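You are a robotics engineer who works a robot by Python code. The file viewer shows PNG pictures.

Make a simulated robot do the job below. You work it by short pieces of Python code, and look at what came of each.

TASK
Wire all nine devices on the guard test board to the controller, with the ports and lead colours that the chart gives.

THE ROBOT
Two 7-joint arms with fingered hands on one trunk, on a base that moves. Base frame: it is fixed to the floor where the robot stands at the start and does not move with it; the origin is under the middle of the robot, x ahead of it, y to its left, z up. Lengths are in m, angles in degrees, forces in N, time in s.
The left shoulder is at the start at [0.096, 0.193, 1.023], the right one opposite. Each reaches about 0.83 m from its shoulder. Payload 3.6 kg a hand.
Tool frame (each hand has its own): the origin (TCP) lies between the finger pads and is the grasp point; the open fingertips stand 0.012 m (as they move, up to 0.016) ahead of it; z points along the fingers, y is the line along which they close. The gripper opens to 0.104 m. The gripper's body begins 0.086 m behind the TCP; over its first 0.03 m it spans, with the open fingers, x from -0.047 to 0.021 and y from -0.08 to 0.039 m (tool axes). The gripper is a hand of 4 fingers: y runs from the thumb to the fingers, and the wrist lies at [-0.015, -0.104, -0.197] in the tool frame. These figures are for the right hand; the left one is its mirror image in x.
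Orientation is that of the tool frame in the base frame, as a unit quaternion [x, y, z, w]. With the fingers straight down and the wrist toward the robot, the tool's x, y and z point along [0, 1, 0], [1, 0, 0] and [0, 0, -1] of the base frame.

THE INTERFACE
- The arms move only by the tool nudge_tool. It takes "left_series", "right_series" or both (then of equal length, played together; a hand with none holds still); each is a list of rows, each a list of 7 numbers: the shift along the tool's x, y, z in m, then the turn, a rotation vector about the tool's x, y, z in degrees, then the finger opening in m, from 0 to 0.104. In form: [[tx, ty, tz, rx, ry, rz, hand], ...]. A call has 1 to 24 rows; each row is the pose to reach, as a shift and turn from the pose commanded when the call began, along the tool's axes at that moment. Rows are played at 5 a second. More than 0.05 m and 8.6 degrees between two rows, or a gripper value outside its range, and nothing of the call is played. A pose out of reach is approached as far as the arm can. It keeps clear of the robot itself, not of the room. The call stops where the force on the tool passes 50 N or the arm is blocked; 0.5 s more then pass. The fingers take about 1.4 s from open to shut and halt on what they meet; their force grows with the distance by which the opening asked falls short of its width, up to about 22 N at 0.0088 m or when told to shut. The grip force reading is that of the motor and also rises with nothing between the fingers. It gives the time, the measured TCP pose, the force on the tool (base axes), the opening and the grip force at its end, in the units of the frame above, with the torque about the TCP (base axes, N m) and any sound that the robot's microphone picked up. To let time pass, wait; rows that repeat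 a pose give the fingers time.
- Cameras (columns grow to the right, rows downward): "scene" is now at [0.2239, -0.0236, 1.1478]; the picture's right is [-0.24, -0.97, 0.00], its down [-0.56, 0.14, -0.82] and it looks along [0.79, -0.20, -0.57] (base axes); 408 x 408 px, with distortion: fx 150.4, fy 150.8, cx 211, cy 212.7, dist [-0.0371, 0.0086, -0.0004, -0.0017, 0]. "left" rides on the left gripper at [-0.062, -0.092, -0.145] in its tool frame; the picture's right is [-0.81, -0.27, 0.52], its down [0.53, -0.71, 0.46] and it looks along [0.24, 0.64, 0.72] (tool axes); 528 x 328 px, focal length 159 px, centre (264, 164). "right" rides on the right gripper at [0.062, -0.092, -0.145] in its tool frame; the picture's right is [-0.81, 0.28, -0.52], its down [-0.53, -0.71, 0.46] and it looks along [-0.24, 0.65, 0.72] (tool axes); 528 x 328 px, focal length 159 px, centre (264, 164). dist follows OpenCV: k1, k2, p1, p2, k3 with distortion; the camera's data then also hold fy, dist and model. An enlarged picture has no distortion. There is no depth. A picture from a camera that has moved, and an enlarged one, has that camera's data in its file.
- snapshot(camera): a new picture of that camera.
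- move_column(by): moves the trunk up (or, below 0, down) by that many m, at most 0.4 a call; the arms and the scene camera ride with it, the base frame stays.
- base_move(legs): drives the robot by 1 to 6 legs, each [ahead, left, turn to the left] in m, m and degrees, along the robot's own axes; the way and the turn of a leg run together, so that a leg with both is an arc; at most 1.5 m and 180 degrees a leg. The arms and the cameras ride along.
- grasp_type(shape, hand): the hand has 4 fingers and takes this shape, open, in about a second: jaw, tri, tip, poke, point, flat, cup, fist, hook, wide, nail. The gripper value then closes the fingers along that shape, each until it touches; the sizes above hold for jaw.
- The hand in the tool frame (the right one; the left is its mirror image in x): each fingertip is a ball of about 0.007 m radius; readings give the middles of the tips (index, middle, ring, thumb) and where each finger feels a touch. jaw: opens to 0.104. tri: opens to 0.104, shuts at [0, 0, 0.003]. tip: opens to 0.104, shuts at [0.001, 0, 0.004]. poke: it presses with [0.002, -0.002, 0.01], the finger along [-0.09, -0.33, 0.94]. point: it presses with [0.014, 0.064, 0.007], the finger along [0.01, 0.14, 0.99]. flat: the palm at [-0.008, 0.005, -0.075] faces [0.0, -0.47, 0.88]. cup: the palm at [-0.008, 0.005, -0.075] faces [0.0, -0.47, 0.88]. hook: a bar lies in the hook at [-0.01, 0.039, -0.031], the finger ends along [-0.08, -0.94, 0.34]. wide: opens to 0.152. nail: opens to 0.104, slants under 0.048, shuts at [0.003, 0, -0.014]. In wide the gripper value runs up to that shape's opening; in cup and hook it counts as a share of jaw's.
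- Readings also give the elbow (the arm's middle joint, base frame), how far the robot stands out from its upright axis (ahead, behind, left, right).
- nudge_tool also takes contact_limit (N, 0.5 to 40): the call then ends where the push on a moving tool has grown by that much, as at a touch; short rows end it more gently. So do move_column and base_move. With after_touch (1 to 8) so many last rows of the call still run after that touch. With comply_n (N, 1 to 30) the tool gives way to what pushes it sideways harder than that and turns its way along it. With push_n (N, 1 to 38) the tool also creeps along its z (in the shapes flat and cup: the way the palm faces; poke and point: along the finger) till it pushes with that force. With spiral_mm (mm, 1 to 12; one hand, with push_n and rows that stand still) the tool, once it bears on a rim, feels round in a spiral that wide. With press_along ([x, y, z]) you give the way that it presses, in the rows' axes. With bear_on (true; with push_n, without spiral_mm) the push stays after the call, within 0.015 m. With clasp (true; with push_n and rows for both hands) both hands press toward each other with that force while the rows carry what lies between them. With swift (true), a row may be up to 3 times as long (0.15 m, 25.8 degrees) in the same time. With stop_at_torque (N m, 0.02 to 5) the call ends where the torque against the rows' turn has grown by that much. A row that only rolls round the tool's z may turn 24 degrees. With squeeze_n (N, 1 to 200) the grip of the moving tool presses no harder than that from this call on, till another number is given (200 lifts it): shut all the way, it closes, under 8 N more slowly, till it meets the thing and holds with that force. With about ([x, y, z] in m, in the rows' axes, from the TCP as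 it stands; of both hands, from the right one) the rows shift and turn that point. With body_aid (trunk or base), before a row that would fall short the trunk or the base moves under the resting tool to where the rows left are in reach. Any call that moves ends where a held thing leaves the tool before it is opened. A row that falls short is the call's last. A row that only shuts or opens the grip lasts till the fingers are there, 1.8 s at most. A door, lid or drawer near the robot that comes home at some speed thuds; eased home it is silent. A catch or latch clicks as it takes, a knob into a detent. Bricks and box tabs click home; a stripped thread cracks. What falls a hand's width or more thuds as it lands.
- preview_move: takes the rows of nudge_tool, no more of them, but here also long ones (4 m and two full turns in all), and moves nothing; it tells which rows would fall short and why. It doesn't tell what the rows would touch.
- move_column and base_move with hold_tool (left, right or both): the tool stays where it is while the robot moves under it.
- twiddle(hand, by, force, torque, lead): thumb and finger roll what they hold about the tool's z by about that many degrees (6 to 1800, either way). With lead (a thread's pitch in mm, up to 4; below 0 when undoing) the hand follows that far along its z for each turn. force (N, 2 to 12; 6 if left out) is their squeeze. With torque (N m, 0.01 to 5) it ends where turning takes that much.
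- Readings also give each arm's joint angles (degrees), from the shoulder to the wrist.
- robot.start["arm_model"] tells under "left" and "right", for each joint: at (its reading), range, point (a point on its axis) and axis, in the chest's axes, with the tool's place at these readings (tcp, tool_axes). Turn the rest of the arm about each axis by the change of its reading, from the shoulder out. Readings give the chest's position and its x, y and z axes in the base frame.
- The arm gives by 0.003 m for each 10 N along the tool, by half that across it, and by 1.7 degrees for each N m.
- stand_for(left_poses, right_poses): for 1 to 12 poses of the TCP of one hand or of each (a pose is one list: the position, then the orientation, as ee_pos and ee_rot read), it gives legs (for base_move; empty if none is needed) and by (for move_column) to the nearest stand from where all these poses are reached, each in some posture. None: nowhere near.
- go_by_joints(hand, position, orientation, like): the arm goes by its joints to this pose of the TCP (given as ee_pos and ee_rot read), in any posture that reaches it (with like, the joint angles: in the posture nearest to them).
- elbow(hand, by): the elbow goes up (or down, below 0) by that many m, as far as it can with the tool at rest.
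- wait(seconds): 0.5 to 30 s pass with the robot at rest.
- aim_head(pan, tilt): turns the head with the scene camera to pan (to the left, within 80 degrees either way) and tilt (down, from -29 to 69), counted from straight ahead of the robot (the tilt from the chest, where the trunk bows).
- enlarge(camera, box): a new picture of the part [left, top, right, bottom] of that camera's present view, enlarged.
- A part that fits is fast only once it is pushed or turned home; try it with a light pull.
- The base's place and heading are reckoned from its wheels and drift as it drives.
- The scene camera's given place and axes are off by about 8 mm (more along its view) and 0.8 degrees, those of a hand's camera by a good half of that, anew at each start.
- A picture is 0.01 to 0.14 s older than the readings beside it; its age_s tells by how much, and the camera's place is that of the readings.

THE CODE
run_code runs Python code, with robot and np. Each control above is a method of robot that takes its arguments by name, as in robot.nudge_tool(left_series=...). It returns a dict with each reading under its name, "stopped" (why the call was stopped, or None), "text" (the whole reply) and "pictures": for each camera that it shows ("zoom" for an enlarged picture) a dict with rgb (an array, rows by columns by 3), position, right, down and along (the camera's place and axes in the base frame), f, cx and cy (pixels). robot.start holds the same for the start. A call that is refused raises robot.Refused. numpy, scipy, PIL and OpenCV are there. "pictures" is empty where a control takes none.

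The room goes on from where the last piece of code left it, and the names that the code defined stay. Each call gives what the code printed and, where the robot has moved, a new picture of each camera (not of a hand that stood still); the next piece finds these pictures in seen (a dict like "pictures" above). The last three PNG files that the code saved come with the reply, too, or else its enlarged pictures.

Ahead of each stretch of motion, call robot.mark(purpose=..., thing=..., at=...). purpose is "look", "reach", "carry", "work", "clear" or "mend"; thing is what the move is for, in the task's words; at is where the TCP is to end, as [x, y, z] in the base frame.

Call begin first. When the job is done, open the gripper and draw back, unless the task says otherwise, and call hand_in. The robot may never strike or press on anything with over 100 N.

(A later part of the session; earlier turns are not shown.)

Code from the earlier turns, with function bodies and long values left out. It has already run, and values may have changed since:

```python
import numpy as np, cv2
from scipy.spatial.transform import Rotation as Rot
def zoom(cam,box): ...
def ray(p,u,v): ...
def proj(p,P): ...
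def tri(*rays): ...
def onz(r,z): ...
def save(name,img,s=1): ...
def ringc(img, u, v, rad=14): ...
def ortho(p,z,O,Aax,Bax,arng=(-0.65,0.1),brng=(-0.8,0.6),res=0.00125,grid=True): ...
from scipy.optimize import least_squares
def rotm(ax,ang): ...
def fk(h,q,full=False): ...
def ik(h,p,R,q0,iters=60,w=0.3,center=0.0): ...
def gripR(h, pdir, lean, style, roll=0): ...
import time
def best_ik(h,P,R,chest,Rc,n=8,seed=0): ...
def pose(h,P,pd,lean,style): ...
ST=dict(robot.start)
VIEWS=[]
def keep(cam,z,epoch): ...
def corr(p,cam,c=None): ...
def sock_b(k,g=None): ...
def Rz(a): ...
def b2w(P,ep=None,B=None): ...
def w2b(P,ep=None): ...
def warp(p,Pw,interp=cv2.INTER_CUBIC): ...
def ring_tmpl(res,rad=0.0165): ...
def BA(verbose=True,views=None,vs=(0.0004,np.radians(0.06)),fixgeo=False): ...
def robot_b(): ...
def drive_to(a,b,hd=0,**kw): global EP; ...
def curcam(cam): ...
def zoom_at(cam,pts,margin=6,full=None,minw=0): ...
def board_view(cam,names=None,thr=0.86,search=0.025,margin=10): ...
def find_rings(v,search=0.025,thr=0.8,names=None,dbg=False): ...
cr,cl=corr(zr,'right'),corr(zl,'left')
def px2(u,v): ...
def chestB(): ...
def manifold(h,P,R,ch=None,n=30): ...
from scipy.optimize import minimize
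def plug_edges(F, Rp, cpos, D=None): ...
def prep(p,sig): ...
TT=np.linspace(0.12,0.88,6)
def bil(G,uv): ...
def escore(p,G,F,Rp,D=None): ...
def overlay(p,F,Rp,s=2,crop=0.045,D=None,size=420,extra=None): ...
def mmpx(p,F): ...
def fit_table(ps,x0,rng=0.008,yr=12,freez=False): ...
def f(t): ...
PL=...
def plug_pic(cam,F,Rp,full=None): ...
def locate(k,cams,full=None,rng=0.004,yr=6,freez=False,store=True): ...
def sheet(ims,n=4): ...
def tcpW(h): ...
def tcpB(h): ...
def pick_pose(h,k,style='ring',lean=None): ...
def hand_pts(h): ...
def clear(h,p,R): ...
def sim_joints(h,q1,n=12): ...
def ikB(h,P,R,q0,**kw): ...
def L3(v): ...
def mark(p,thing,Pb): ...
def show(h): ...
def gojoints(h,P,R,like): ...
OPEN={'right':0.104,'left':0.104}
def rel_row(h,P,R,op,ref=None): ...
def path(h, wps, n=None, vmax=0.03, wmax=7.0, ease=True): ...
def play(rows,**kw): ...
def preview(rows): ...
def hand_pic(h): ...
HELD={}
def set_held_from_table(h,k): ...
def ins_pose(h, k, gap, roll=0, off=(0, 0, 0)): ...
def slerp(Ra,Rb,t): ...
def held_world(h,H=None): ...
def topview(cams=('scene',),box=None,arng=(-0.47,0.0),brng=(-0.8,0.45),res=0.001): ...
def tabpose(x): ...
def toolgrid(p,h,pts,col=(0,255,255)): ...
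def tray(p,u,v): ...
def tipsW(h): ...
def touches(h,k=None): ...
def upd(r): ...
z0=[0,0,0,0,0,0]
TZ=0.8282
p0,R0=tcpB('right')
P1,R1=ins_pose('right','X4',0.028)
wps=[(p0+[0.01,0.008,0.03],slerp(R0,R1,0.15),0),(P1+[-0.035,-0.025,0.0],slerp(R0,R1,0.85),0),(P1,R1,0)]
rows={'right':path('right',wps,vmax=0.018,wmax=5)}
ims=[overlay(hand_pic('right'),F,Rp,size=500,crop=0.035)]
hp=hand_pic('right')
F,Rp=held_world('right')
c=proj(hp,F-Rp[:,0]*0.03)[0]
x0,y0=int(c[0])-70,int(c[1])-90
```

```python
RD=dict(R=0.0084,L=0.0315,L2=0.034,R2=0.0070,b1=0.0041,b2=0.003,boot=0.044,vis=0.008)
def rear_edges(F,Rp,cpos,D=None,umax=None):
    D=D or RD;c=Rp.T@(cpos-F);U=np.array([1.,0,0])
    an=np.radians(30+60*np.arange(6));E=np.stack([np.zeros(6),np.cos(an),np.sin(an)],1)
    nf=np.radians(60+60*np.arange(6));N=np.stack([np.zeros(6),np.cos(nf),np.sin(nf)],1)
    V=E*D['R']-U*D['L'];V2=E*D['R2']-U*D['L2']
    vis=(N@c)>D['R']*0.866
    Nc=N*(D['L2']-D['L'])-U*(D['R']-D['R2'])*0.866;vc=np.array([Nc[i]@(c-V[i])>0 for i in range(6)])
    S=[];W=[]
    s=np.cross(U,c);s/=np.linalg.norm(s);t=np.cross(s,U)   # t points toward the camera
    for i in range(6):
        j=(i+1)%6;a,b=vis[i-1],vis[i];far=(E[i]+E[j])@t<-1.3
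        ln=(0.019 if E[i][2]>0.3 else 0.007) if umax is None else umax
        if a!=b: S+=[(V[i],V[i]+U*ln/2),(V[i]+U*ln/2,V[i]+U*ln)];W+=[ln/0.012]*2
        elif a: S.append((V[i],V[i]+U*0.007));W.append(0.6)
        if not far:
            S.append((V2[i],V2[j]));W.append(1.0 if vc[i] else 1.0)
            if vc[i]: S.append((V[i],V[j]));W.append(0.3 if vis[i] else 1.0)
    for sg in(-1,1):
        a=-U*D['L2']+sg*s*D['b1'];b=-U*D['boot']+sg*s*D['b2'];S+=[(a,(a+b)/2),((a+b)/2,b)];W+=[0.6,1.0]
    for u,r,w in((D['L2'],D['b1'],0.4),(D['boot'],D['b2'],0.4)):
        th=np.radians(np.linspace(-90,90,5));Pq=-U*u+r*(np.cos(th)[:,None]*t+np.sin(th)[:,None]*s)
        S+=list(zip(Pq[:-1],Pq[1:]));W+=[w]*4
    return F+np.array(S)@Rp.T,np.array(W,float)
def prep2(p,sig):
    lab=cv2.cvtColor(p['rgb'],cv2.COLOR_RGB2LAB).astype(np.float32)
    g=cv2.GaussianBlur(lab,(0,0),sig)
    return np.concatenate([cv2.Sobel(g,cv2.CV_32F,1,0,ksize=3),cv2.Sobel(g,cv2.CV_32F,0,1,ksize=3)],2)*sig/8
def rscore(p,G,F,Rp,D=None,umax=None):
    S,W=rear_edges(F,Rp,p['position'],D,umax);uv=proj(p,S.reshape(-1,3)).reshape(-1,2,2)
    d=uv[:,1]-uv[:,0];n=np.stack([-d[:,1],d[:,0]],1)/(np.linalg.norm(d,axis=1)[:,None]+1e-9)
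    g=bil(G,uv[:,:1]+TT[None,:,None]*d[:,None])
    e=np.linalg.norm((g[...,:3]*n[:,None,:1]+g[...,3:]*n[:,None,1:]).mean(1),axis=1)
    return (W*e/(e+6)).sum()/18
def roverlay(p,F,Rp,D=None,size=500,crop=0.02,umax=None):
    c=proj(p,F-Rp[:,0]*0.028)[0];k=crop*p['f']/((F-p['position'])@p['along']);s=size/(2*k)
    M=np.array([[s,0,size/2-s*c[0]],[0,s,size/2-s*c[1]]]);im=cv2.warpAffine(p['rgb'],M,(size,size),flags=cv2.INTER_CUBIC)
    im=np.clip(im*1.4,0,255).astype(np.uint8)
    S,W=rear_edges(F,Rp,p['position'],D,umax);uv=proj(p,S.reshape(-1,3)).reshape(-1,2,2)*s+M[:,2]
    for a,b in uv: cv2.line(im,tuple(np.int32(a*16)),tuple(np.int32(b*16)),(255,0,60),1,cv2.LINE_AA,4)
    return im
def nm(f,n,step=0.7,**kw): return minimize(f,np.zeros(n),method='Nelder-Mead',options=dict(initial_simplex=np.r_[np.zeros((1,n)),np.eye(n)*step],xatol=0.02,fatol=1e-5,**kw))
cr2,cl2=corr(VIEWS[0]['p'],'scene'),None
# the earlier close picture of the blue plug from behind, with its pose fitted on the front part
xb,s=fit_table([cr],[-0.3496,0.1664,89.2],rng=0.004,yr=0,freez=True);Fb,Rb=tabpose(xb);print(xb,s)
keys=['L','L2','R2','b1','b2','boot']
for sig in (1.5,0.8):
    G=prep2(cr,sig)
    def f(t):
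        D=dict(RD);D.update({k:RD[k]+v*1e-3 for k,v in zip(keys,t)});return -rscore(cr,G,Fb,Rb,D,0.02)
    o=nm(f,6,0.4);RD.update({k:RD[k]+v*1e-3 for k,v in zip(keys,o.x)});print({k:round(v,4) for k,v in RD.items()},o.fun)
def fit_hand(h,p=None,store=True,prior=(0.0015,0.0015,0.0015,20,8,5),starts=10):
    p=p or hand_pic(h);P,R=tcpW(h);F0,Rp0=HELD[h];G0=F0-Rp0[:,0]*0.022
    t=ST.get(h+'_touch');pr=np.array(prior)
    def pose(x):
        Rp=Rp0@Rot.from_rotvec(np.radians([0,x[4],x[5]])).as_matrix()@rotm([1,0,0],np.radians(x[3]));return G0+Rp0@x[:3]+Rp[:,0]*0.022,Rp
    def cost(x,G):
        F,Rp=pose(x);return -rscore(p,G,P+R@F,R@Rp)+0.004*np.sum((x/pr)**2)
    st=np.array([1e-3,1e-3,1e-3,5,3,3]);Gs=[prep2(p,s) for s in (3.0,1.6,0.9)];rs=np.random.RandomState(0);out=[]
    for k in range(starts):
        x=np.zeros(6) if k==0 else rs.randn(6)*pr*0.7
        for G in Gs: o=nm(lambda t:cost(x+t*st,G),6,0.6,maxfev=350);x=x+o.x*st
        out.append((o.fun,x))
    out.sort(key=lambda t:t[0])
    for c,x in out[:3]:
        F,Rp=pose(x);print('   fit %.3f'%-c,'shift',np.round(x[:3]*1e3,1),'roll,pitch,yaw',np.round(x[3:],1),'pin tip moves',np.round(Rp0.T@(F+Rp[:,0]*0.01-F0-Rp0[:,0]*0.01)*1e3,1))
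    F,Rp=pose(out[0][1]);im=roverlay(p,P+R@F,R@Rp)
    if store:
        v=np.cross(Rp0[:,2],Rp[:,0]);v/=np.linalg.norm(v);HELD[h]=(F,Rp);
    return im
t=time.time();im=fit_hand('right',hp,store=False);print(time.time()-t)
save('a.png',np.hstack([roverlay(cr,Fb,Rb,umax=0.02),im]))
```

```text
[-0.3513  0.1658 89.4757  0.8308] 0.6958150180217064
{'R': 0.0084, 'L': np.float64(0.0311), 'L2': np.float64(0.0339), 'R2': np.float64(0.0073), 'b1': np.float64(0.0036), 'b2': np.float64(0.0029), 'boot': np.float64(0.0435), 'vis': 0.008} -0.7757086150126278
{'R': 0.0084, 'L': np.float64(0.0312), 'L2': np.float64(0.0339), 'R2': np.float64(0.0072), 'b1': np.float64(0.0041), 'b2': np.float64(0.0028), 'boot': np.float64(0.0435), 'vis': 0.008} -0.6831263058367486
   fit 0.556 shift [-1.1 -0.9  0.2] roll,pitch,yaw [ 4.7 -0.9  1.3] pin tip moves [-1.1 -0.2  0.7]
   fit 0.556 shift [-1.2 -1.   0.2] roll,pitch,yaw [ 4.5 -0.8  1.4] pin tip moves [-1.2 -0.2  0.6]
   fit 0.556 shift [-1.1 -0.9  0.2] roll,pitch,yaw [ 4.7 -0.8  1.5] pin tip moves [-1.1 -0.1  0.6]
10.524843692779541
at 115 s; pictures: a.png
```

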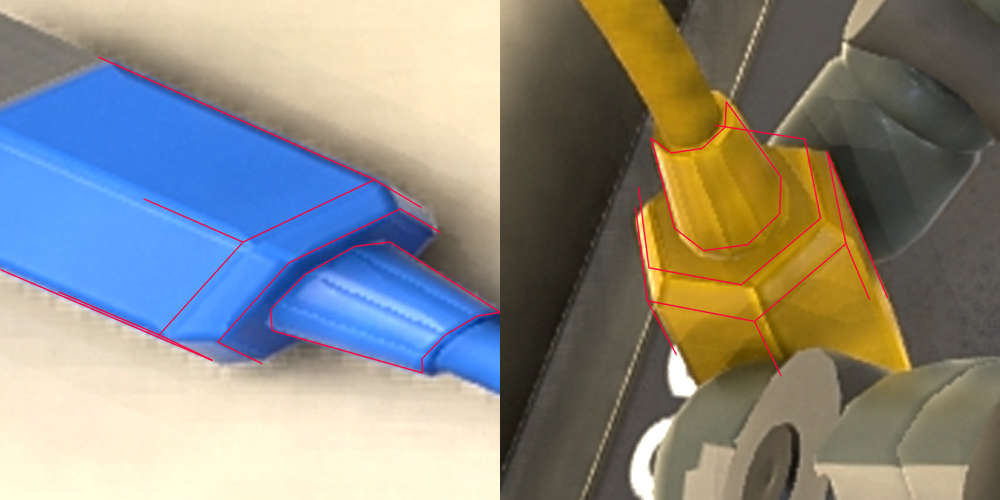

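```python
def c6(u,v): return np.array([(u+.5)/6-.5+x0,(v+.5)/6-.5+y0])
P,R=tcpW('right');F0,Rp0=HELD['right']
inner={4:(213,487),3:(243,650),2:(432,660),1:(583,527),0:(545,375)};outer={4:(187,522),3:(228,705),2:(452,715),1:(645,568),0:(585,382)}
an=np.radians(30+60*np.arange(6));E=np.stack([np.zeros(6),np.cos(an),np.sin(an)],1);U=np.array([1.,0,0])
def res(x):
    Rp=Rp0@Rot.from_rotvec(np.radians([0,x[4],x[5]])).as_matrix()@rotm([1,0,0],np.radians(x[3]));F=F0-Rp0[:,0]*0.022+Rp0@x[:3]*1e-3+Rp[:,0]*0.022
    Fw,Rw=P+R@F,R@Rp;o=[]
    for i,uv in inner.items(): o+=list(proj(hp,Fw+Rw@(E[i]*x[7]*1e-3-U*x[8]*1e-3))[0]-c6(*uv))
    for i,uv in outer.items(): o+=list(proj(hp,Fw+Rw@(E[i]*0.0084-U*x[6]*1e-3))[0]-c6(*uv))
    o+=list(proj(hp,Fw-Rw[:,0]*x[9]*1e-3)[0]-c6(293,307))
    for i,uv in ((1,(757,835)),(3,(318,870))):
        a,b=proj(hp,[Fw+Rw@(E[i]*0.0084-U*0.03),Fw+Rw@(E[i]*0.0084-U*0.01)]);d=(b-a)/np.linalg.norm(b-a);q=c6(*uv)-a;o.append(d[0]*q[1]-d[1]*q[0])
    return np.r_[np.array(o)/0.7,x[:3]/1.5,(x[6]-31.5)/0.3,(x[9]-43.5)/0.5]
o=least_squares(res,[0,0,0,0,0,0,31.5,7.2,33.5,43.5]);print(o.x,np.round(o.fun,1))
RD.update(L=o.x[6]*1e-3,R2=o.x[7]*1e-3,L2=o.x[8]*1e-3,boot=o.x[9]*1e-3,b1=0.004,b2=0.003)
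im=fit_hand('right',hp,store=False,starts=5);save('a.png',np.hstack([roverlay(cr,Fb,Rb,umax=0.02),im]))
```

```text
[ 0.0726 -0.9432  0.6199  1.2937 -3.4739 -1.4958 31.415   7.0133 33.1282 43.7211] [-0.2  1.4 -0.3 -1.2 -0.2  0.8  0.3 -0.7 -0.3  0.1  1.4 -0.3 -0.1 -0.4  0.5  2.8 -2.1 -2.1  0.3 -0.2  1.1 -0.3 -0.  -0.2  0.  -0.6  0.4 -0.3  0.4]
   fit 0.615 shift [ 0.3 -0.1 -0.3] roll,pitch,yaw [ 4.9 -1.9  0.3] pin tip moves [0.3 0.1 0.8]
   fit 0.615 shift [ 0.3 -0.1 -0.2] roll,pitch,yaw [ 5.1 -1.9  0.3] pin tip moves [0.2 0.  0.8]
   fit 0.615 shift [ 0.5  0.  -0.4] roll,pitch,yaw [ 5.1 -1.9  0.4] pin tip moves [0.5 0.3 0.7]
at 115 s; pictures: a.png
```

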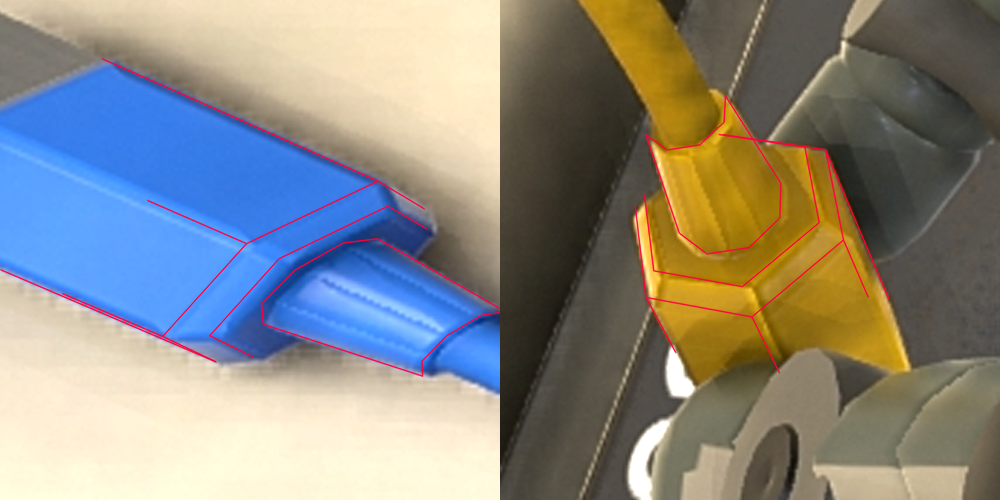

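```python
im=fit_hand('right',hp,store=True,starts=3)
def plug_state(h,k):
    p,R=tcpB(h);F,Rp=HELD[h];Fb=p+R@F;u=R@Rp[:,0];s=sock_b(k)
    print('   face gap %.1f mm'%(-(Fb[0]-s[0])*1e3),'pin tip off (b,z)',np.round((Fb+u*0.01-s)[1:]*1e3,1),'axis (b,z) deg',np.round(np.degrees(u[1:]),1))
    return -(Fb[0]-s[0])
def feed(h,k,gaps,op=0,off=(0,0,0),**kw):
    rows=[rel_row(h,*ins_pose(h,k,g,off=off),op) for g in gaps]
    r=play({h:rows},**kw);plug_state(h,k);return r
mark('work','yellow lead into port X4',ins_pose('right','X4',0)[0])
r=feed('right','X4',[0.025,0.020,0.016,0.0135]);touches('right')
r=feed('right','X4',np.arange(0.012,-0.0021,-0.001),contact_limit=4);touches('right')
save('a.png',roverlay(hand_pic('right'),*held_world('right')))
```

```text
fit 0.615 shift [ 0.3 -0.1 -0.3] roll,pitch,yaw [ 4.9 -1.9  0.3] pin tip moves [0.3 0.1 0.8]
   fit 0.615 shift [ 0.3 -0.1 -0.2] roll,pitch,yaw [ 5.1 -1.9  0.3] pin tip moves [0.2 0.  0.8]
   fit 0.364 shift [-0.7 -0.7  0.2] roll,pitch,yaw [29.3  9.   4.3] pin tip moves [-1.2  1.6 -4.7]
right tcpB [-0.0397  0.0619  0.9009] q [131.6, 14.0, -134.4, 78.7, 57.6, -2.5, 4.0] F_B [ 0.8 -0.2  0.3] gap 0.012 grip 7.1 stopped None
   face gap 15.0 mm pin tip off (b,z) [2.2 1.5] axis (b,z) deg [0.2 0.3]
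   index tip(u,v,w) [-22.2  12.7  -1.9] touch [-22.5   8.5  -2.9] tool [0.0012 0.0128 0.0051] [0.0023, 0.0087, 0.0059]
   middle tip(u,v,w) [-57.1   3.2  53.5] touch None tool [-0.0078 -0.0016 -0.0588] None
   thumb tip(u,v,w) [-22.8 -11.9   2.1] touch [-23.4  -8.1  -1.6] tool [ 0.0004 -0.012   0.0034] [0.003, -0.0079, 0.0055]
>>> heard: thud
right tcpB [-0.0312  0.0612  0.8999] q [132.8, 11.0, -138.5, 75.9, 60.0, 0.7, 5.9] F_B [ 0.  -0.3 -0.2] gap 0.0007 grip 0.1 stopped stopped in row 6 (right hand): the held thing left the tool; the commanded pose is now the measured one
   face gap 6.5 mm pin tip off (b,z) [1.2 0.2] axis (b,z) deg [-0.3 -0.3]
   index tip(u,v,w) [-21.9   7.2  -0.9] touch None tool [0.0006 0.0073 0.0049] None
   middle tip(u,v,w) [-49.   -0.7  45.3] touch None tool [-0.0084 -0.0047 -0.0471] None
   thumb tip(u,v,w) [-22.9  -7.8   2.3] touch None tool [ 0.0001 -0.0079  0.0029] None
at 118 s; pictures: scene, right, a.png
```

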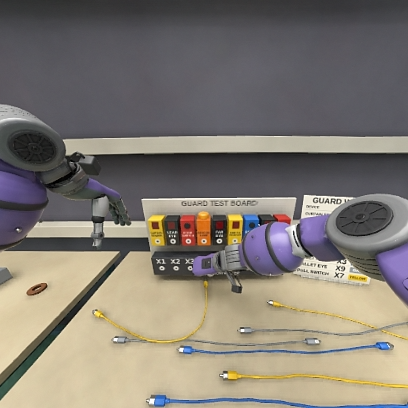

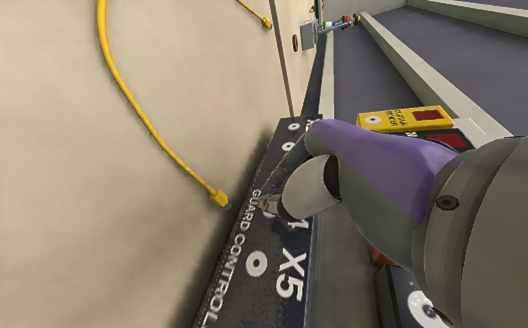

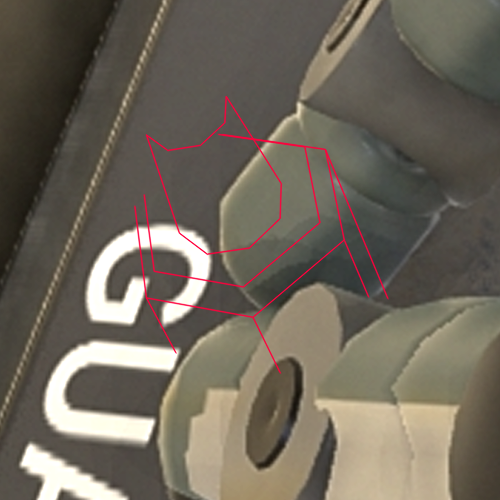

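```python
print(r['text'][-400:])
fr=curcam('right');print(w2b(onz(ray(corr(fr,'right'),226,203),TZ)),w2b(onz(ray(corr(fr,'right'),209,190),TZ)))
A=w2b(onz(ray(corr(fr,'right'),226,203),TZ));B=w2b(onz(ray(corr(fr,'right'),209,190),TZ))
PL['L8r']=[A[0],A[1],np.degrees(np.arctan2(*(A-B)[1::-1]))]
ims,x=locate('L8r',['right','scene'],rng=0.008,freez=True)
P,R=tcpW('right');zr=corr(zoom('right',[235,150,325,235]),'right');save('b.png',toolgrid(zr,'right',ST['right_fingertips']))
save('a.png',np.hstack(ims),2)
save('c.png',topview(('scene',),box=[80,230,280,408],brng=(-0.3,0.55),res=0.0008))
```

```text
ravel left (down, up): [-0.4, 0.136]
robot x, y, heading: [0.5214, 0.3819, -24.5]
stands out: [0.688, 0.26, 0.477, 0.309]
chest position: [0.5691, 0.3608, 1.1758]
chest axes: [[0.8018, -0.365, -0.4731], [0.4142, 0.9102, -0.0001], [0.4307, -0.1959, 0.881]]
head pan, tilt: [-0.1, 20.0]
heard: thud
stopped in row 6 (right hand): the held thing left the tool; the commanded pose is now the measured one
[0.0013 0.0604 0.8282] [-0.0392  0.0539  0.8282]
L8r [0.0027 0.0583 5.0263 0.8297] score 0.55 moved [ 1.3 -2.2]
at 118 s; pictures: b.png, a.png, c.png
```

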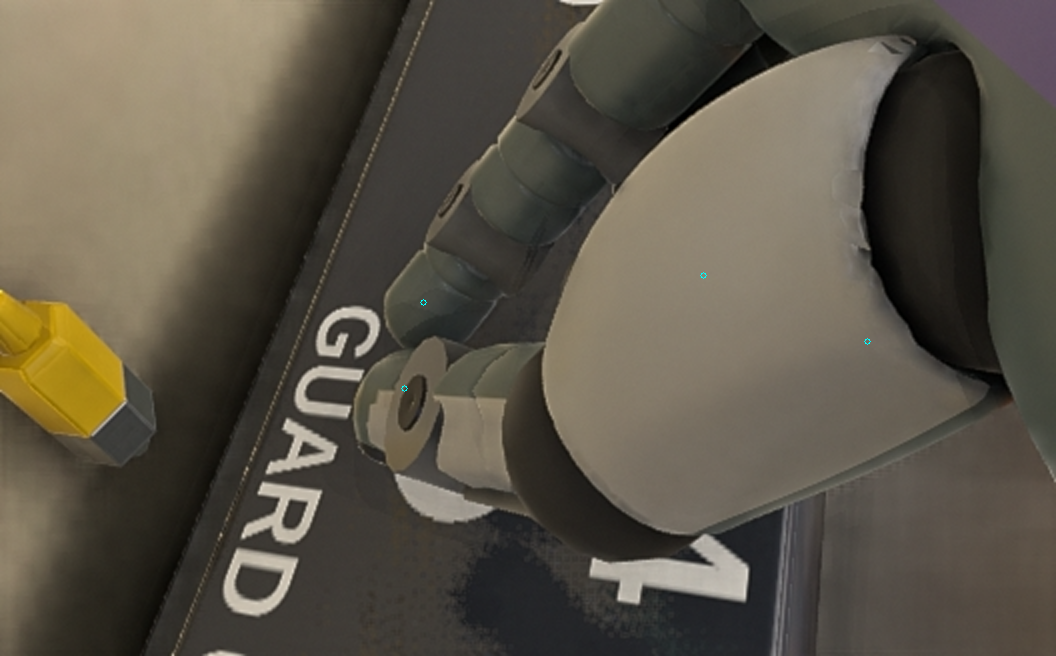

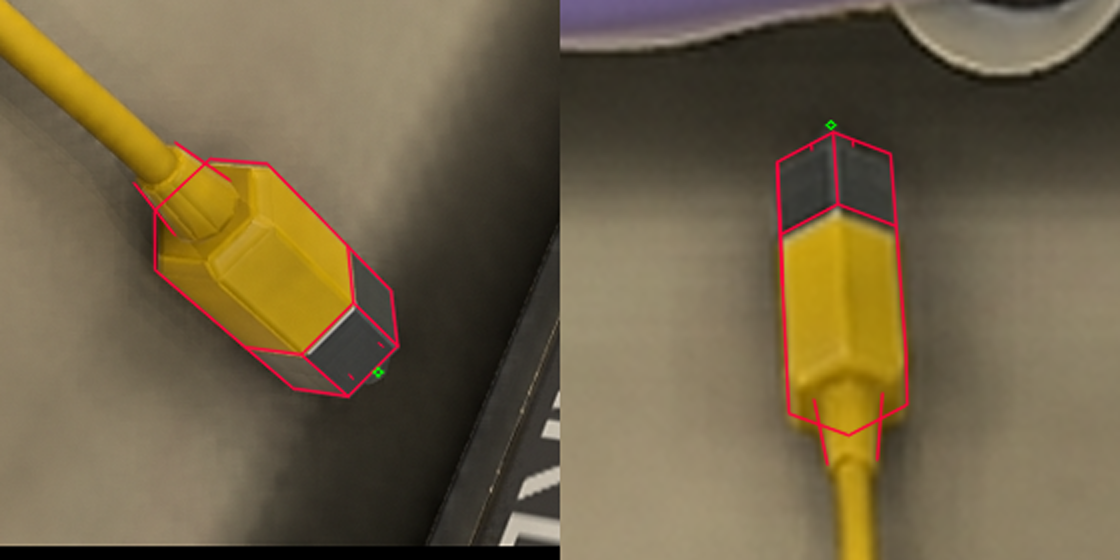

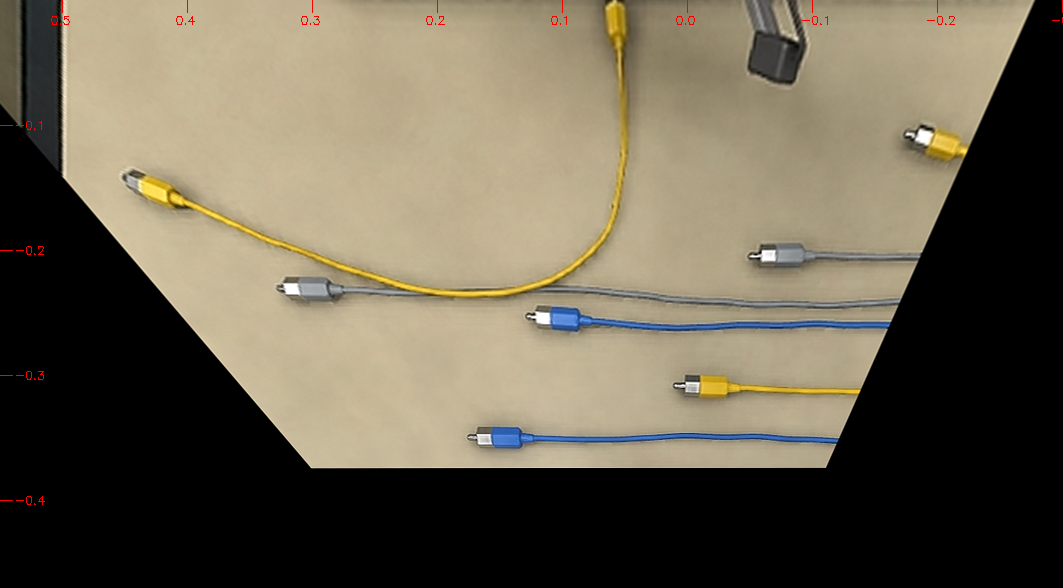

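```python
print(ST['right_fingertips'])
for nm_,uv in [('thumb IP',(413,403)),('idx DIP',(450,202)),('idx PIP',(546,68))]:
    o,d=tray(zr,*uv);print(nm_,[np.round(o+d*(x-o[0])/d[0],4) for x in (0.008,0.009,0.010,0.011,0.012,0.014)])
for nm_,uv,x in [('idx ball',(422,308),0.0006),('thumb ball',(392,398),0.0001)]:
    o,d=tray(zr,*uv);print(nm_,np.round(o+d*(x-o[0])/d[0],4))
save('a.png',zoom('right',[232,165,320,220])['rgb'],2)
```

```text
[[0.0006, 0.0073, 0.0049], [-0.0084, -0.0047, -0.0471], [-0.0246, -0.0074, -0.056], [0.0001, -0.0079, 0.0029]]
thumb IP [array([ 0.008 , -0.0212, -0.0184]), array([ 0.009 , -0.0225, -0.0206]), array([ 0.01  , -0.0237, -0.0227]), array([ 0.011 , -0.0249, -0.0249]), array([ 0.012 , -0.0262, -0.0271]), array([ 0.014 , -0.0286, -0.0315])]
idx DIP [array([ 0.008 ,  0.0142, -0.0098]), array([ 0.009 ,  0.0123, -0.0122]), array([ 0.01  ,  0.0105, -0.0145]), array([ 0.011 ,  0.0086, -0.0168]), array([ 0.012 ,  0.0067, -0.0192]), array([ 0.014 ,  0.003 , -0.0238])]
idx PIP [array([ 0.008 ,  0.0299, -0.027 ]), array([ 0.009 ,  0.0277, -0.029 ]), array([ 0.01  ,  0.0256, -0.0311]), array([ 0.011 ,  0.0234, -0.0331]), array([ 0.012 ,  0.0212, -0.0351]), array([ 0.014 ,  0.0169, -0.0392])]
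idx ball [0.0006 0.0062 0.0048]
thumb ball [ 0.0001 -0.0084  0.0061]
at 118 s; pictures: a.png
```

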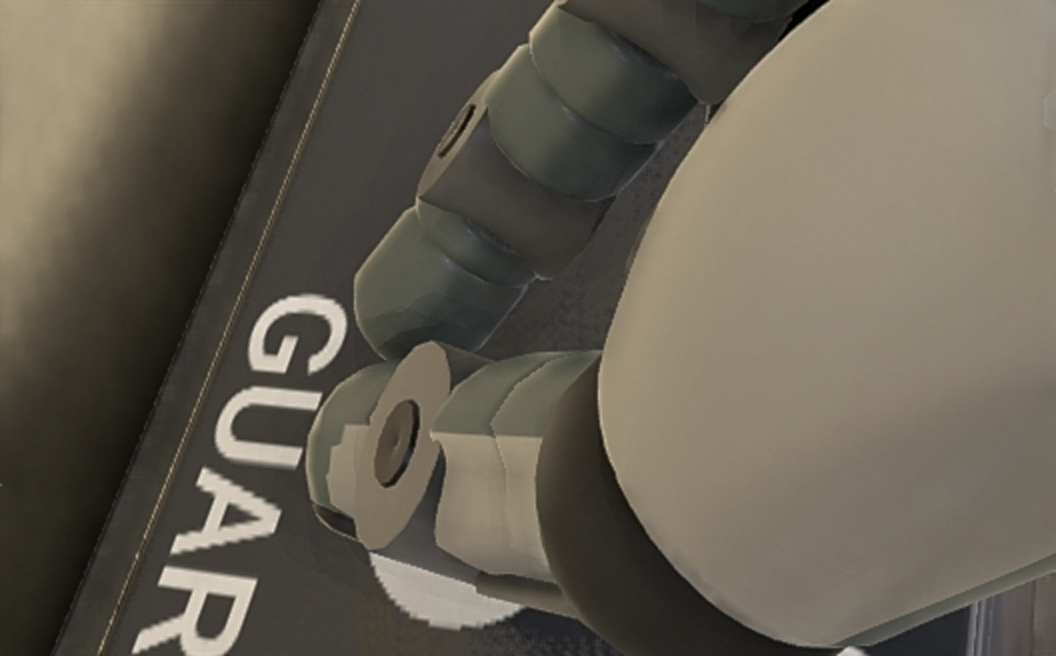

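```python
LEAN=47
mark('mend','fallen plug of the yellow lead below X4',[-0.02,0.056,0.831])
r=upd(robot.grasp_type(shape='tip',hand='left'));OPEN['left']=0.104
Pg,Rg=pick_pose('right','L8r');print(Pg)
p0,R0=tcpB('right')
PLv,RLv=np.array([-0.075,0.27,0.935]),gripR('left',[1,0,0],45,'ring')
n=18
rows={'right':path('right',[(p0+[-0.008,0,-0.015],slerp(R0,Rg,0.4),0.028),(Pg+[-0.003,0,0.018],Rg,0.026)],n=n),
      'left':path('left',[([-0.13,0.30,1.04],slerp(tcpB('left')[1],RLv,0.6),0.05),(PLv,RLv,0.028)],n=n)}
print(preview(rows))
q,ep,er=ikB('left',PLv,RLv,[80,30,-46,79,69,-51,-76]);print(q,ep,er)
cam=PLv+RLv@np.array([-0.062,-0.092,-0.145]);print('left cam at',cam)
```

```text
[-0.0212  0.0562  0.8308]
every row is in reach
left fingertips at the last pose, as now bent (base frame): [[1.17, 0.285, 0.934], [1.171, 0.353, 0.975], [1.177, 0.354, 0.992], [1.22, 0.392, 0.934]]
right fingertips at the last pose, as now bent (base frame): [[1.152, 0.127, 0.845], [1.118, 0.13, 0.89], [1.122, 0.126, 0.908], [1.15, 0.118, 0.848]]
[ 71.6186  51.6302 -35.6784  90.4701  88.3482 -53.2376 -89.8754] 1.7044837335881117e-07 2.5533014890786003e-05
left cam at [-0.2214  0.362   0.9937]
at 119 s; pictures: scene, left
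```

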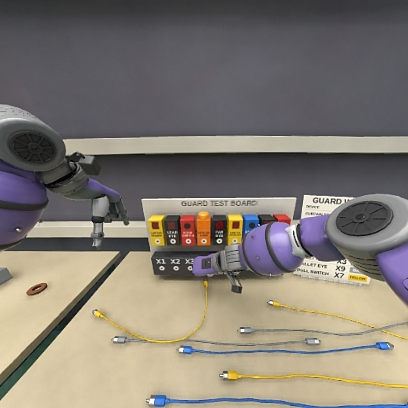

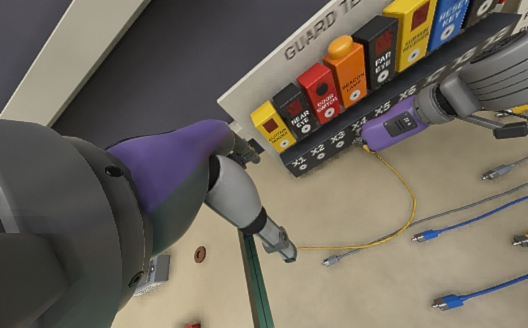

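```python
PLv=np.array([-0.06,0.27,0.98])
rows={'right':path('right',[(p0+[-0.008,0,-0.015],slerp(R0,Rg,0.4),0.028),(Pg+[-0.003,0,0.018],Rg,0.026)],n=n),
      'left':path('left',[([-0.13,0.29,1.06],slerp(tcpB('left')[1],RLv,0.6),0.05),(PLv,RLv,0.028)],n=n)}
r=play(rows)
r=upd(robot.elbow(hand='right',by=-0.1));show('right')
board_view('left',search=0.008,thr=0.92,margin=14)
ims,x=locate('L8r',['right','left'],rng=0.002,yr=0,freez=True,store=False)
ims2,x=locate('L8r',['right'],rng=0.002,yr=0)
save('a.png',np.hstack(ims+ims2),1.5)
```

```text
right tcpB [-0.025   0.0579  0.8505] q [118.3, 17.0, -125.2, 71.3, 46.1, -0.3, -3.8] F_B [ 0.   0.2 -0.6] gap 0.0242 grip 0.0 stopped None
left tcpB [-0.0596  0.2705  0.9796] q [80.0, 51.1, -38.4, 88.1, 89.5, -57.0, -87.3] F_B [-0.2  0.6  0.3] gap 0.0274 grip 0.0 stopped None
right tcpB [-0.025   0.0574  0.85  ] q [93.2, 22.4, -80.3, 71.2, 72.2, -25.6, -65.5] F_B [-0.4 -0.6  0.5] gap 0.0242 grip 0.2 stopped None
left f 336.3 {'FE': 0.95, 'CR': 0.96, 'RK': 0.97, 'PE': 0.97, 'PS': 0.96, 'X1': 0.98, 'X2': 0.98, 'X3': 0.99, 'X4': 0.97} mean off [ 0.1 -1.7 -4.7]
L8r [0.0013 0.0556 5.0136 0.8287] score 0.41 moved [-1.4 -2.6]
L8r [0.0019 0.0562 5.0246] score 0.62 moved [-0.7 -2. ]
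at 128 s; pictures: scene, right, left, a.png
```

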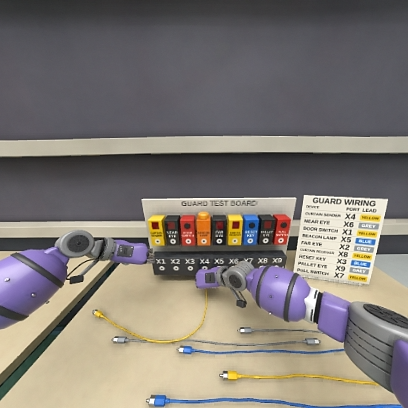

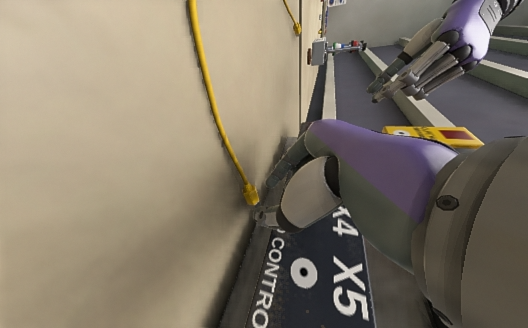

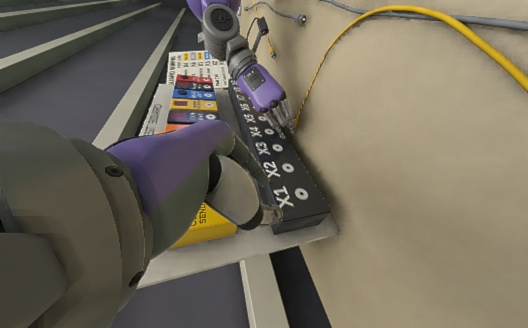

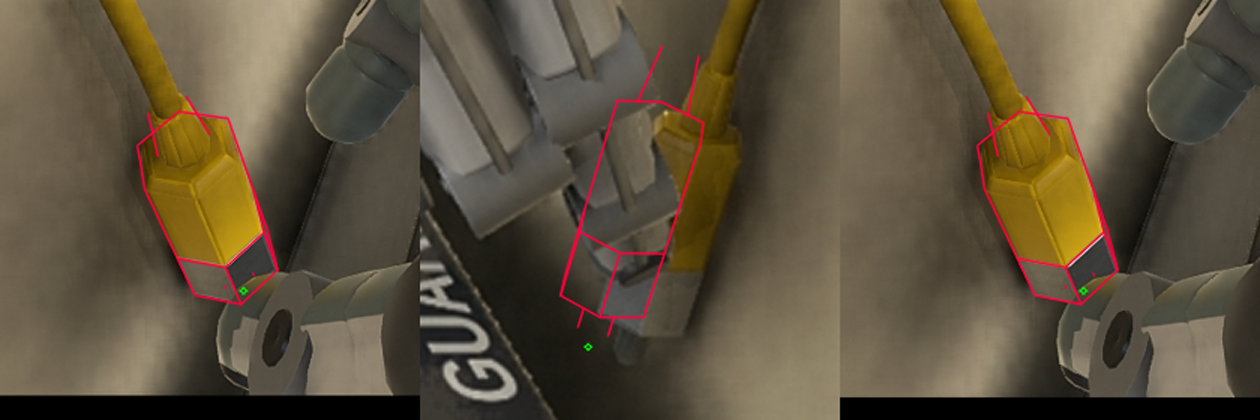

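```python
board_view('right',names=['X5','X6','CS'],search=0.008,margin=25,thr=0.9);board_view('scene',search=0.008,thr=0.92);BA()
ims,x=locate('L8r',['right','left'],rng=0.002,yr=0,freez=True,store=False)
ims2,x=locate('L8r',['right'],rng=0.002,yr=0)
save('a.png',np.hstack(ims+ims2),1.5)
```

```text
right f 275.8 {} mean off None
scene f 414.8 {'CS': 0.97, 'NE': 0.94, 'DS': 0.95, 'BL': 0.97, 'FE': 0.95, 'CR': 0.97, 'RK': 0.95, 'PE': 0.94, 'PS': 0.96, 'X1': 0.96, 'X2': 0.96, 'X3': 0.96} mean off [ 0.1  0.  -0.1]
scene [ 2.  -4.6 -2.7] [-0.32 -0.14  0.52] sd [0.7 1.  0.7] [0.07 0.08 0.05]
left [-1.9  0.3  2.3] [ 0.15 -0.25  0.59] sd [0.6 0.5 0.7] [0.07 0.04 0.06]
right [-5.2 -0.9  5.7] [-0.19 -0.02 -0.53] sd [0.7 0.5 0.5] [0.07 0.06 0.06]
{'pitch': 0.0601, 'row': 0.1301, 'z': 0.8937, 'dup': 0.0001, 'bup': 0.0} sd [0.06 0.15 0.67 0.14 0.08]
board 0 [1.1555 0.0662] -24.88 sd [0.8 1. ]
board 1 [1.1487 0.0625] -24.78 sd [0.4 0.4]
  right 1 6 rms px 0.10 [ 0.2 -0.1 -0.2] [0.02 0.05 0.03]
  left 1 16 rms px 0.08 [ 0.7  0.1 -0.1] [-0.05  0.05  0.01]
  scene 1 13 rms px 0.02 [ 0.1 -0.   0. ] [-0.    0.02  0.  ]
  right 1 2 rms px 0.31 [-0.1 -0.2  0.6] [0.   0.01 0.04]
  left 1 16 rms px 0.05 [-0.3 -0.2 -0.1] [ 0.03 -0.01 -0.  ]
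  scene 1 9 rms px 0.02 [ 0.  0. -0.] [-0.    0.01  0.  ]
  left 1 9 rms px 0.08 [-0.6  0.3  0. ] [-0.02 -0.05  0.03]
  scene 1 12 rms px 0.02 [ 0. -0. -0.] [0. 0. 0.]
L8r [0.0041 0.0583 4.8641 0.8246] score 0.44 moved [2.1 2. ]
L8r [-0.0026  0.0534  5.1472] score 0.58 moved [-4.5 -2.8]
at 128 s; pictures: a.png
```

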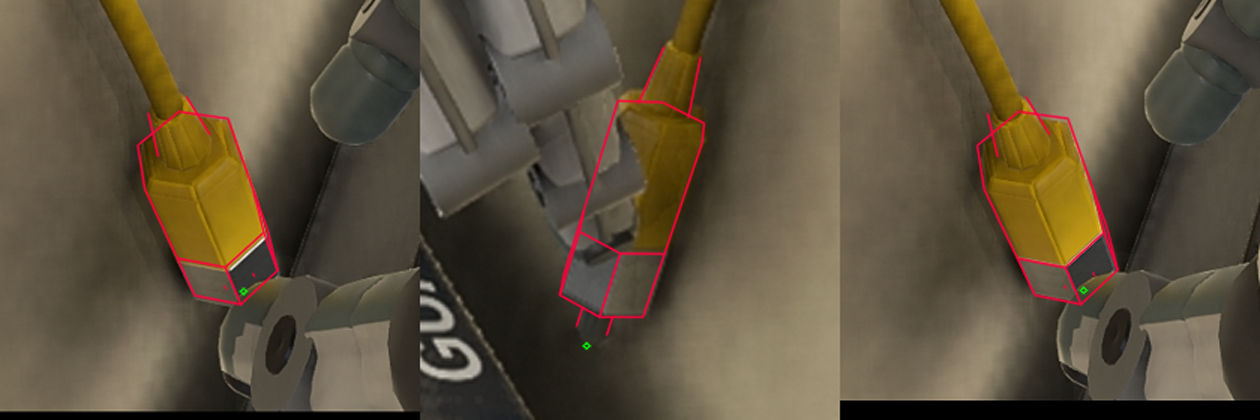

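```python
TZ=0.8250
ims2,x=locate('L8r',['right'],rng=0.004,yr=0)
Pg,Rg=pick_pose('right','L8r');p0,_=tcpB('right');print(Pg)
zs=np.r_[np.linspace(p0[2],0.834,4)[1:],np.arange(0.8325,0.820,-0.001)]
r=play({'right':[rel_row('right',[Pg[0],Pg[1],z],Rg,0.025) for z in zs]},contact_limit=10);touches('right','L8r')
p,R=tcpB('right');print([None if t is None else p+R@np.array(t) for t in ST.get('right_touch',[])])
r=upd(robot.wait(seconds=0.5));show('right')
F,Rp=tabpose(PL['L8r'])
save('a.png',np.hstack([overlay(plug_pic('left',F,Rp),F,Rp,size=600,crop=0.03,extra=tipsW('right')),overlay(hand_pic('right'),F,Rp,size=600,crop=0.035,extra=tipsW('right'))]))
```

```text
L8r [0.0042 0.0579 4.6532] score 0.61 moved [6.8 4.4]
[-0.0196  0.0559  0.8276]
right tcpB [-0.018   0.0553  0.8305] q [91.4, 20.2, -79.9, 65.8, 77.6, -23.3, -73.4] F_B [ 0.4 -0.4  1.9] gap 0.0198 grip 5.3 stopped stopped in row 14 (right hand): the force on the tool changed by as much as was asked; the commanded pose now lies on the row's line, as far along as the tool got
   index tip(u,v,w) [-20.   14.1   3.1] touch [-18.7  11.    0.8] tool [0.0001 0.0149 0.0034] [0.001, 0.0118, 0.0059]
   middle tip(u,v,w) [-56.3  -3.6  47.6] touch None tool [-0.0079 -0.0027 -0.0535] None
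   thumb tip(u,v,w) [-21.1 -14.    4.5] touch [-19.8 -10.    1. ] tool [-0.0001 -0.0132  0.0015] [0.0016, -0.0092, 0.0049]
[array([-0.0153,  0.0673,  0.8258]), None, None, array([-0.0147,  0.0463,  0.826 ])]
right tcpB [-0.0197  0.0545  0.8313] q [91.4, 20.4, -79.9, 66.0, 77.7, -23.4, -73.4] F_B [-0.1 -0.   2.7] gap 0.0173 grip 0.2 stopped None
at 131 s; pictures: scene, right, a.png
```

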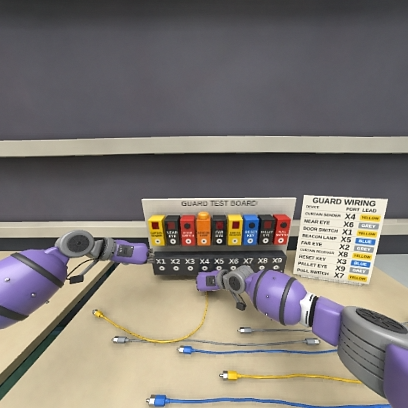

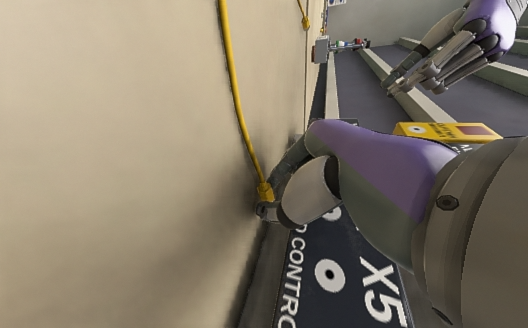

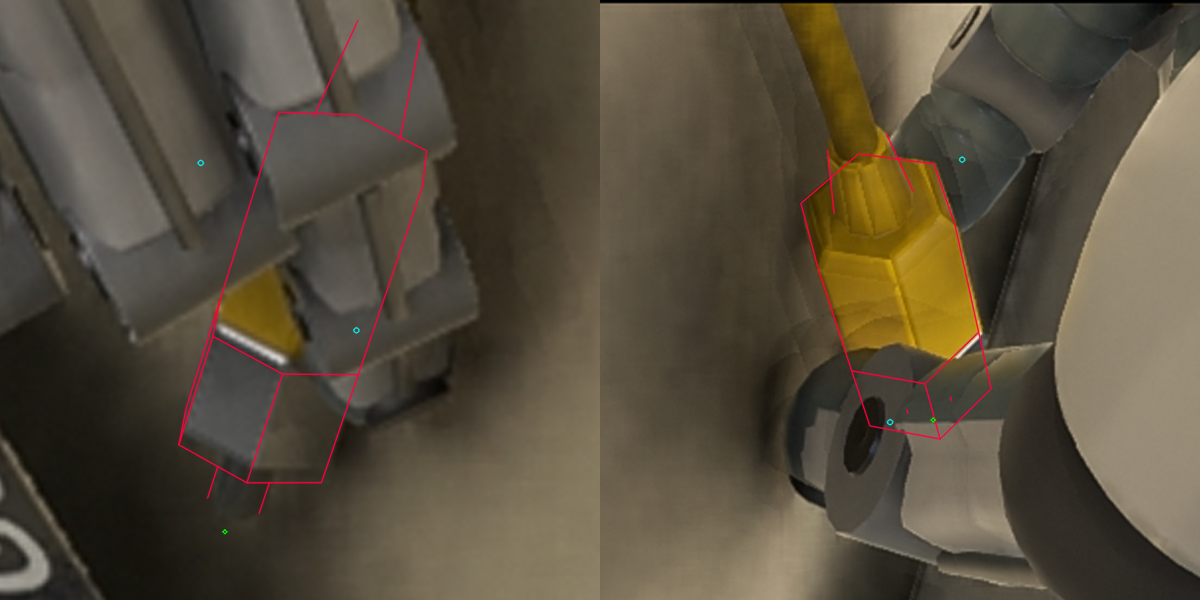

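```python
ims=[]
for k,c in (('L7l','left'),('L9l','left'),('L6r','left'),('L8l','right')):
    if k=='L8l': PL[k]=[-0.142,0.446,63]
    F,Rp=tabpose(PL[k]);q=plug_pic(c,F,Rp)
    if q is None: continue
    cc=proj(q,F-Rp[:,0]*0.012)[0];kk=0.025*q['f']/((F-q['position'])@q['along']);s=250/kk
    im=cv2.warpAffine(q['rgb'],np.array([[s,0,250-s*cc[0]],[0,s,250-s*cc[1]]]),(500,500),flags=cv2.INTER_CUBIC)
    ims.append(np.rot90(im,-1 if c=='left' else 1).copy())
save('a.png',sheet(ims,2))
for k in ('L7l','L9l','L8l'): locate(k,['left' if k!='L8l' else 'right','scene'],freez=True,store=False)
```

```text
L7l [-0.205  -0.0577 91.0834  0.8246] score 0.41 moved [-1.2  0.3]
L9l [-0.1084 -0.187  72.0836  0.8228] score 0.27 moved [ 0.9 -5. ]
L8l [-0.1454  0.4443 67.7421  0.8255] score 0.56 moved [-3.4 -1.7]
at 131 s; pictures: a.png
```

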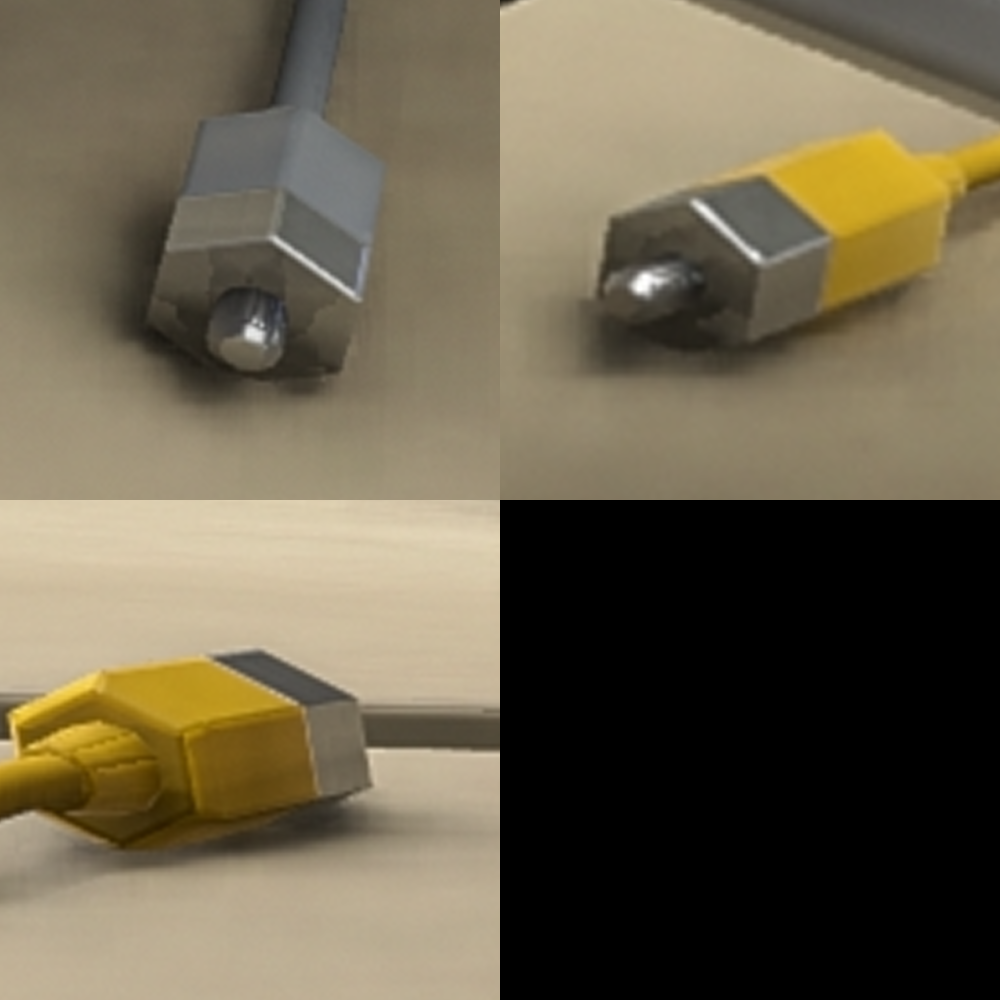

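```python
p,R=tcpB('right');dn=R.T@np.array([0,0,-1.0])
r=play({'right':[z0+[0.025]]*5+[z0+[0.0]]*2},push_n=6,press_along=L3(dn),squeeze_n=16);touches('right','L8r')
p,R=tcpB('right');a,b,y=PL['L8r'];HELD['right']=(R.T@(np.array([a,b,TZ])-p),R.T@Rz(np.radians(y)))
r=play({'right':[rel_row('right',p+d,R,0) for d in ([0,0,0.003],[-0.002,0,0.009],[-0.008,0,0.018],[-0.016,0,0.026])]});touches('right')
F,Rp=held_world('right');hp=hand_pic('right');lp=plug_pic('left',F,Rp)
save('a.png',np.hstack([overlay(lp,F,Rp,size=600,crop=0.03,extra=tipsW('right')),roverlay(hp,F,Rp,size=600)]))
```

```text
right tcpB [-0.0183  0.0561  0.8322] q [91.2, 20.3, -79.7, 65.9, 77.7, -23.0, -73.6] F_B [2.3 1.5 6.6] gap 0.0151 grip 16.3 stopped None
   index tip(u,v,w) [-20.8  15.    3.4] touch [-19.8  11.5   1.5] tool [0.0017 0.0149 0.004 ] [0.0024, 0.0113, 0.006]
   middle tip(u,v,w) [-58.8  -4.3  52.4] touch None tool [-0.0089 -0.0039 -0.0573] None
   thumb tip(u,v,w) [-21.3 -10.3   5.9] touch [-20.   -5.3   3.4] tool [ 0.0001 -0.0104  0.0017] [0.0011, -0.0054, 0.0044]
right tcpB [-0.0332  0.054   0.8537] q [92.5, 23.9, -79.4, 74.4, 68.9, -26.3, -62.4] F_B [ 0.1  0.2 -0.4] gap 0.015 grip 6.6 stopped None
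   index tip(u,v,w) [-21.2  14.2   4.3] touch [-19.4   9.    4.4] tool [0.0013 0.0141 0.0031] [0.0, 0.0089, 0.0043]
   middle tip(u,v,w) [-60.9  -2.6  53. ] touch None tool [-0.008  -0.0022 -0.0592] None
   thumb tip(u,v,w) [-20.9 -12.5   4.8] touch [-21.8  -8.2   2.8] tool [ 0.0006 -0.0126  0.0027] [0.0027, -0.0083, 0.0035]
at 135 s; pictures: scene, right, a.png
```

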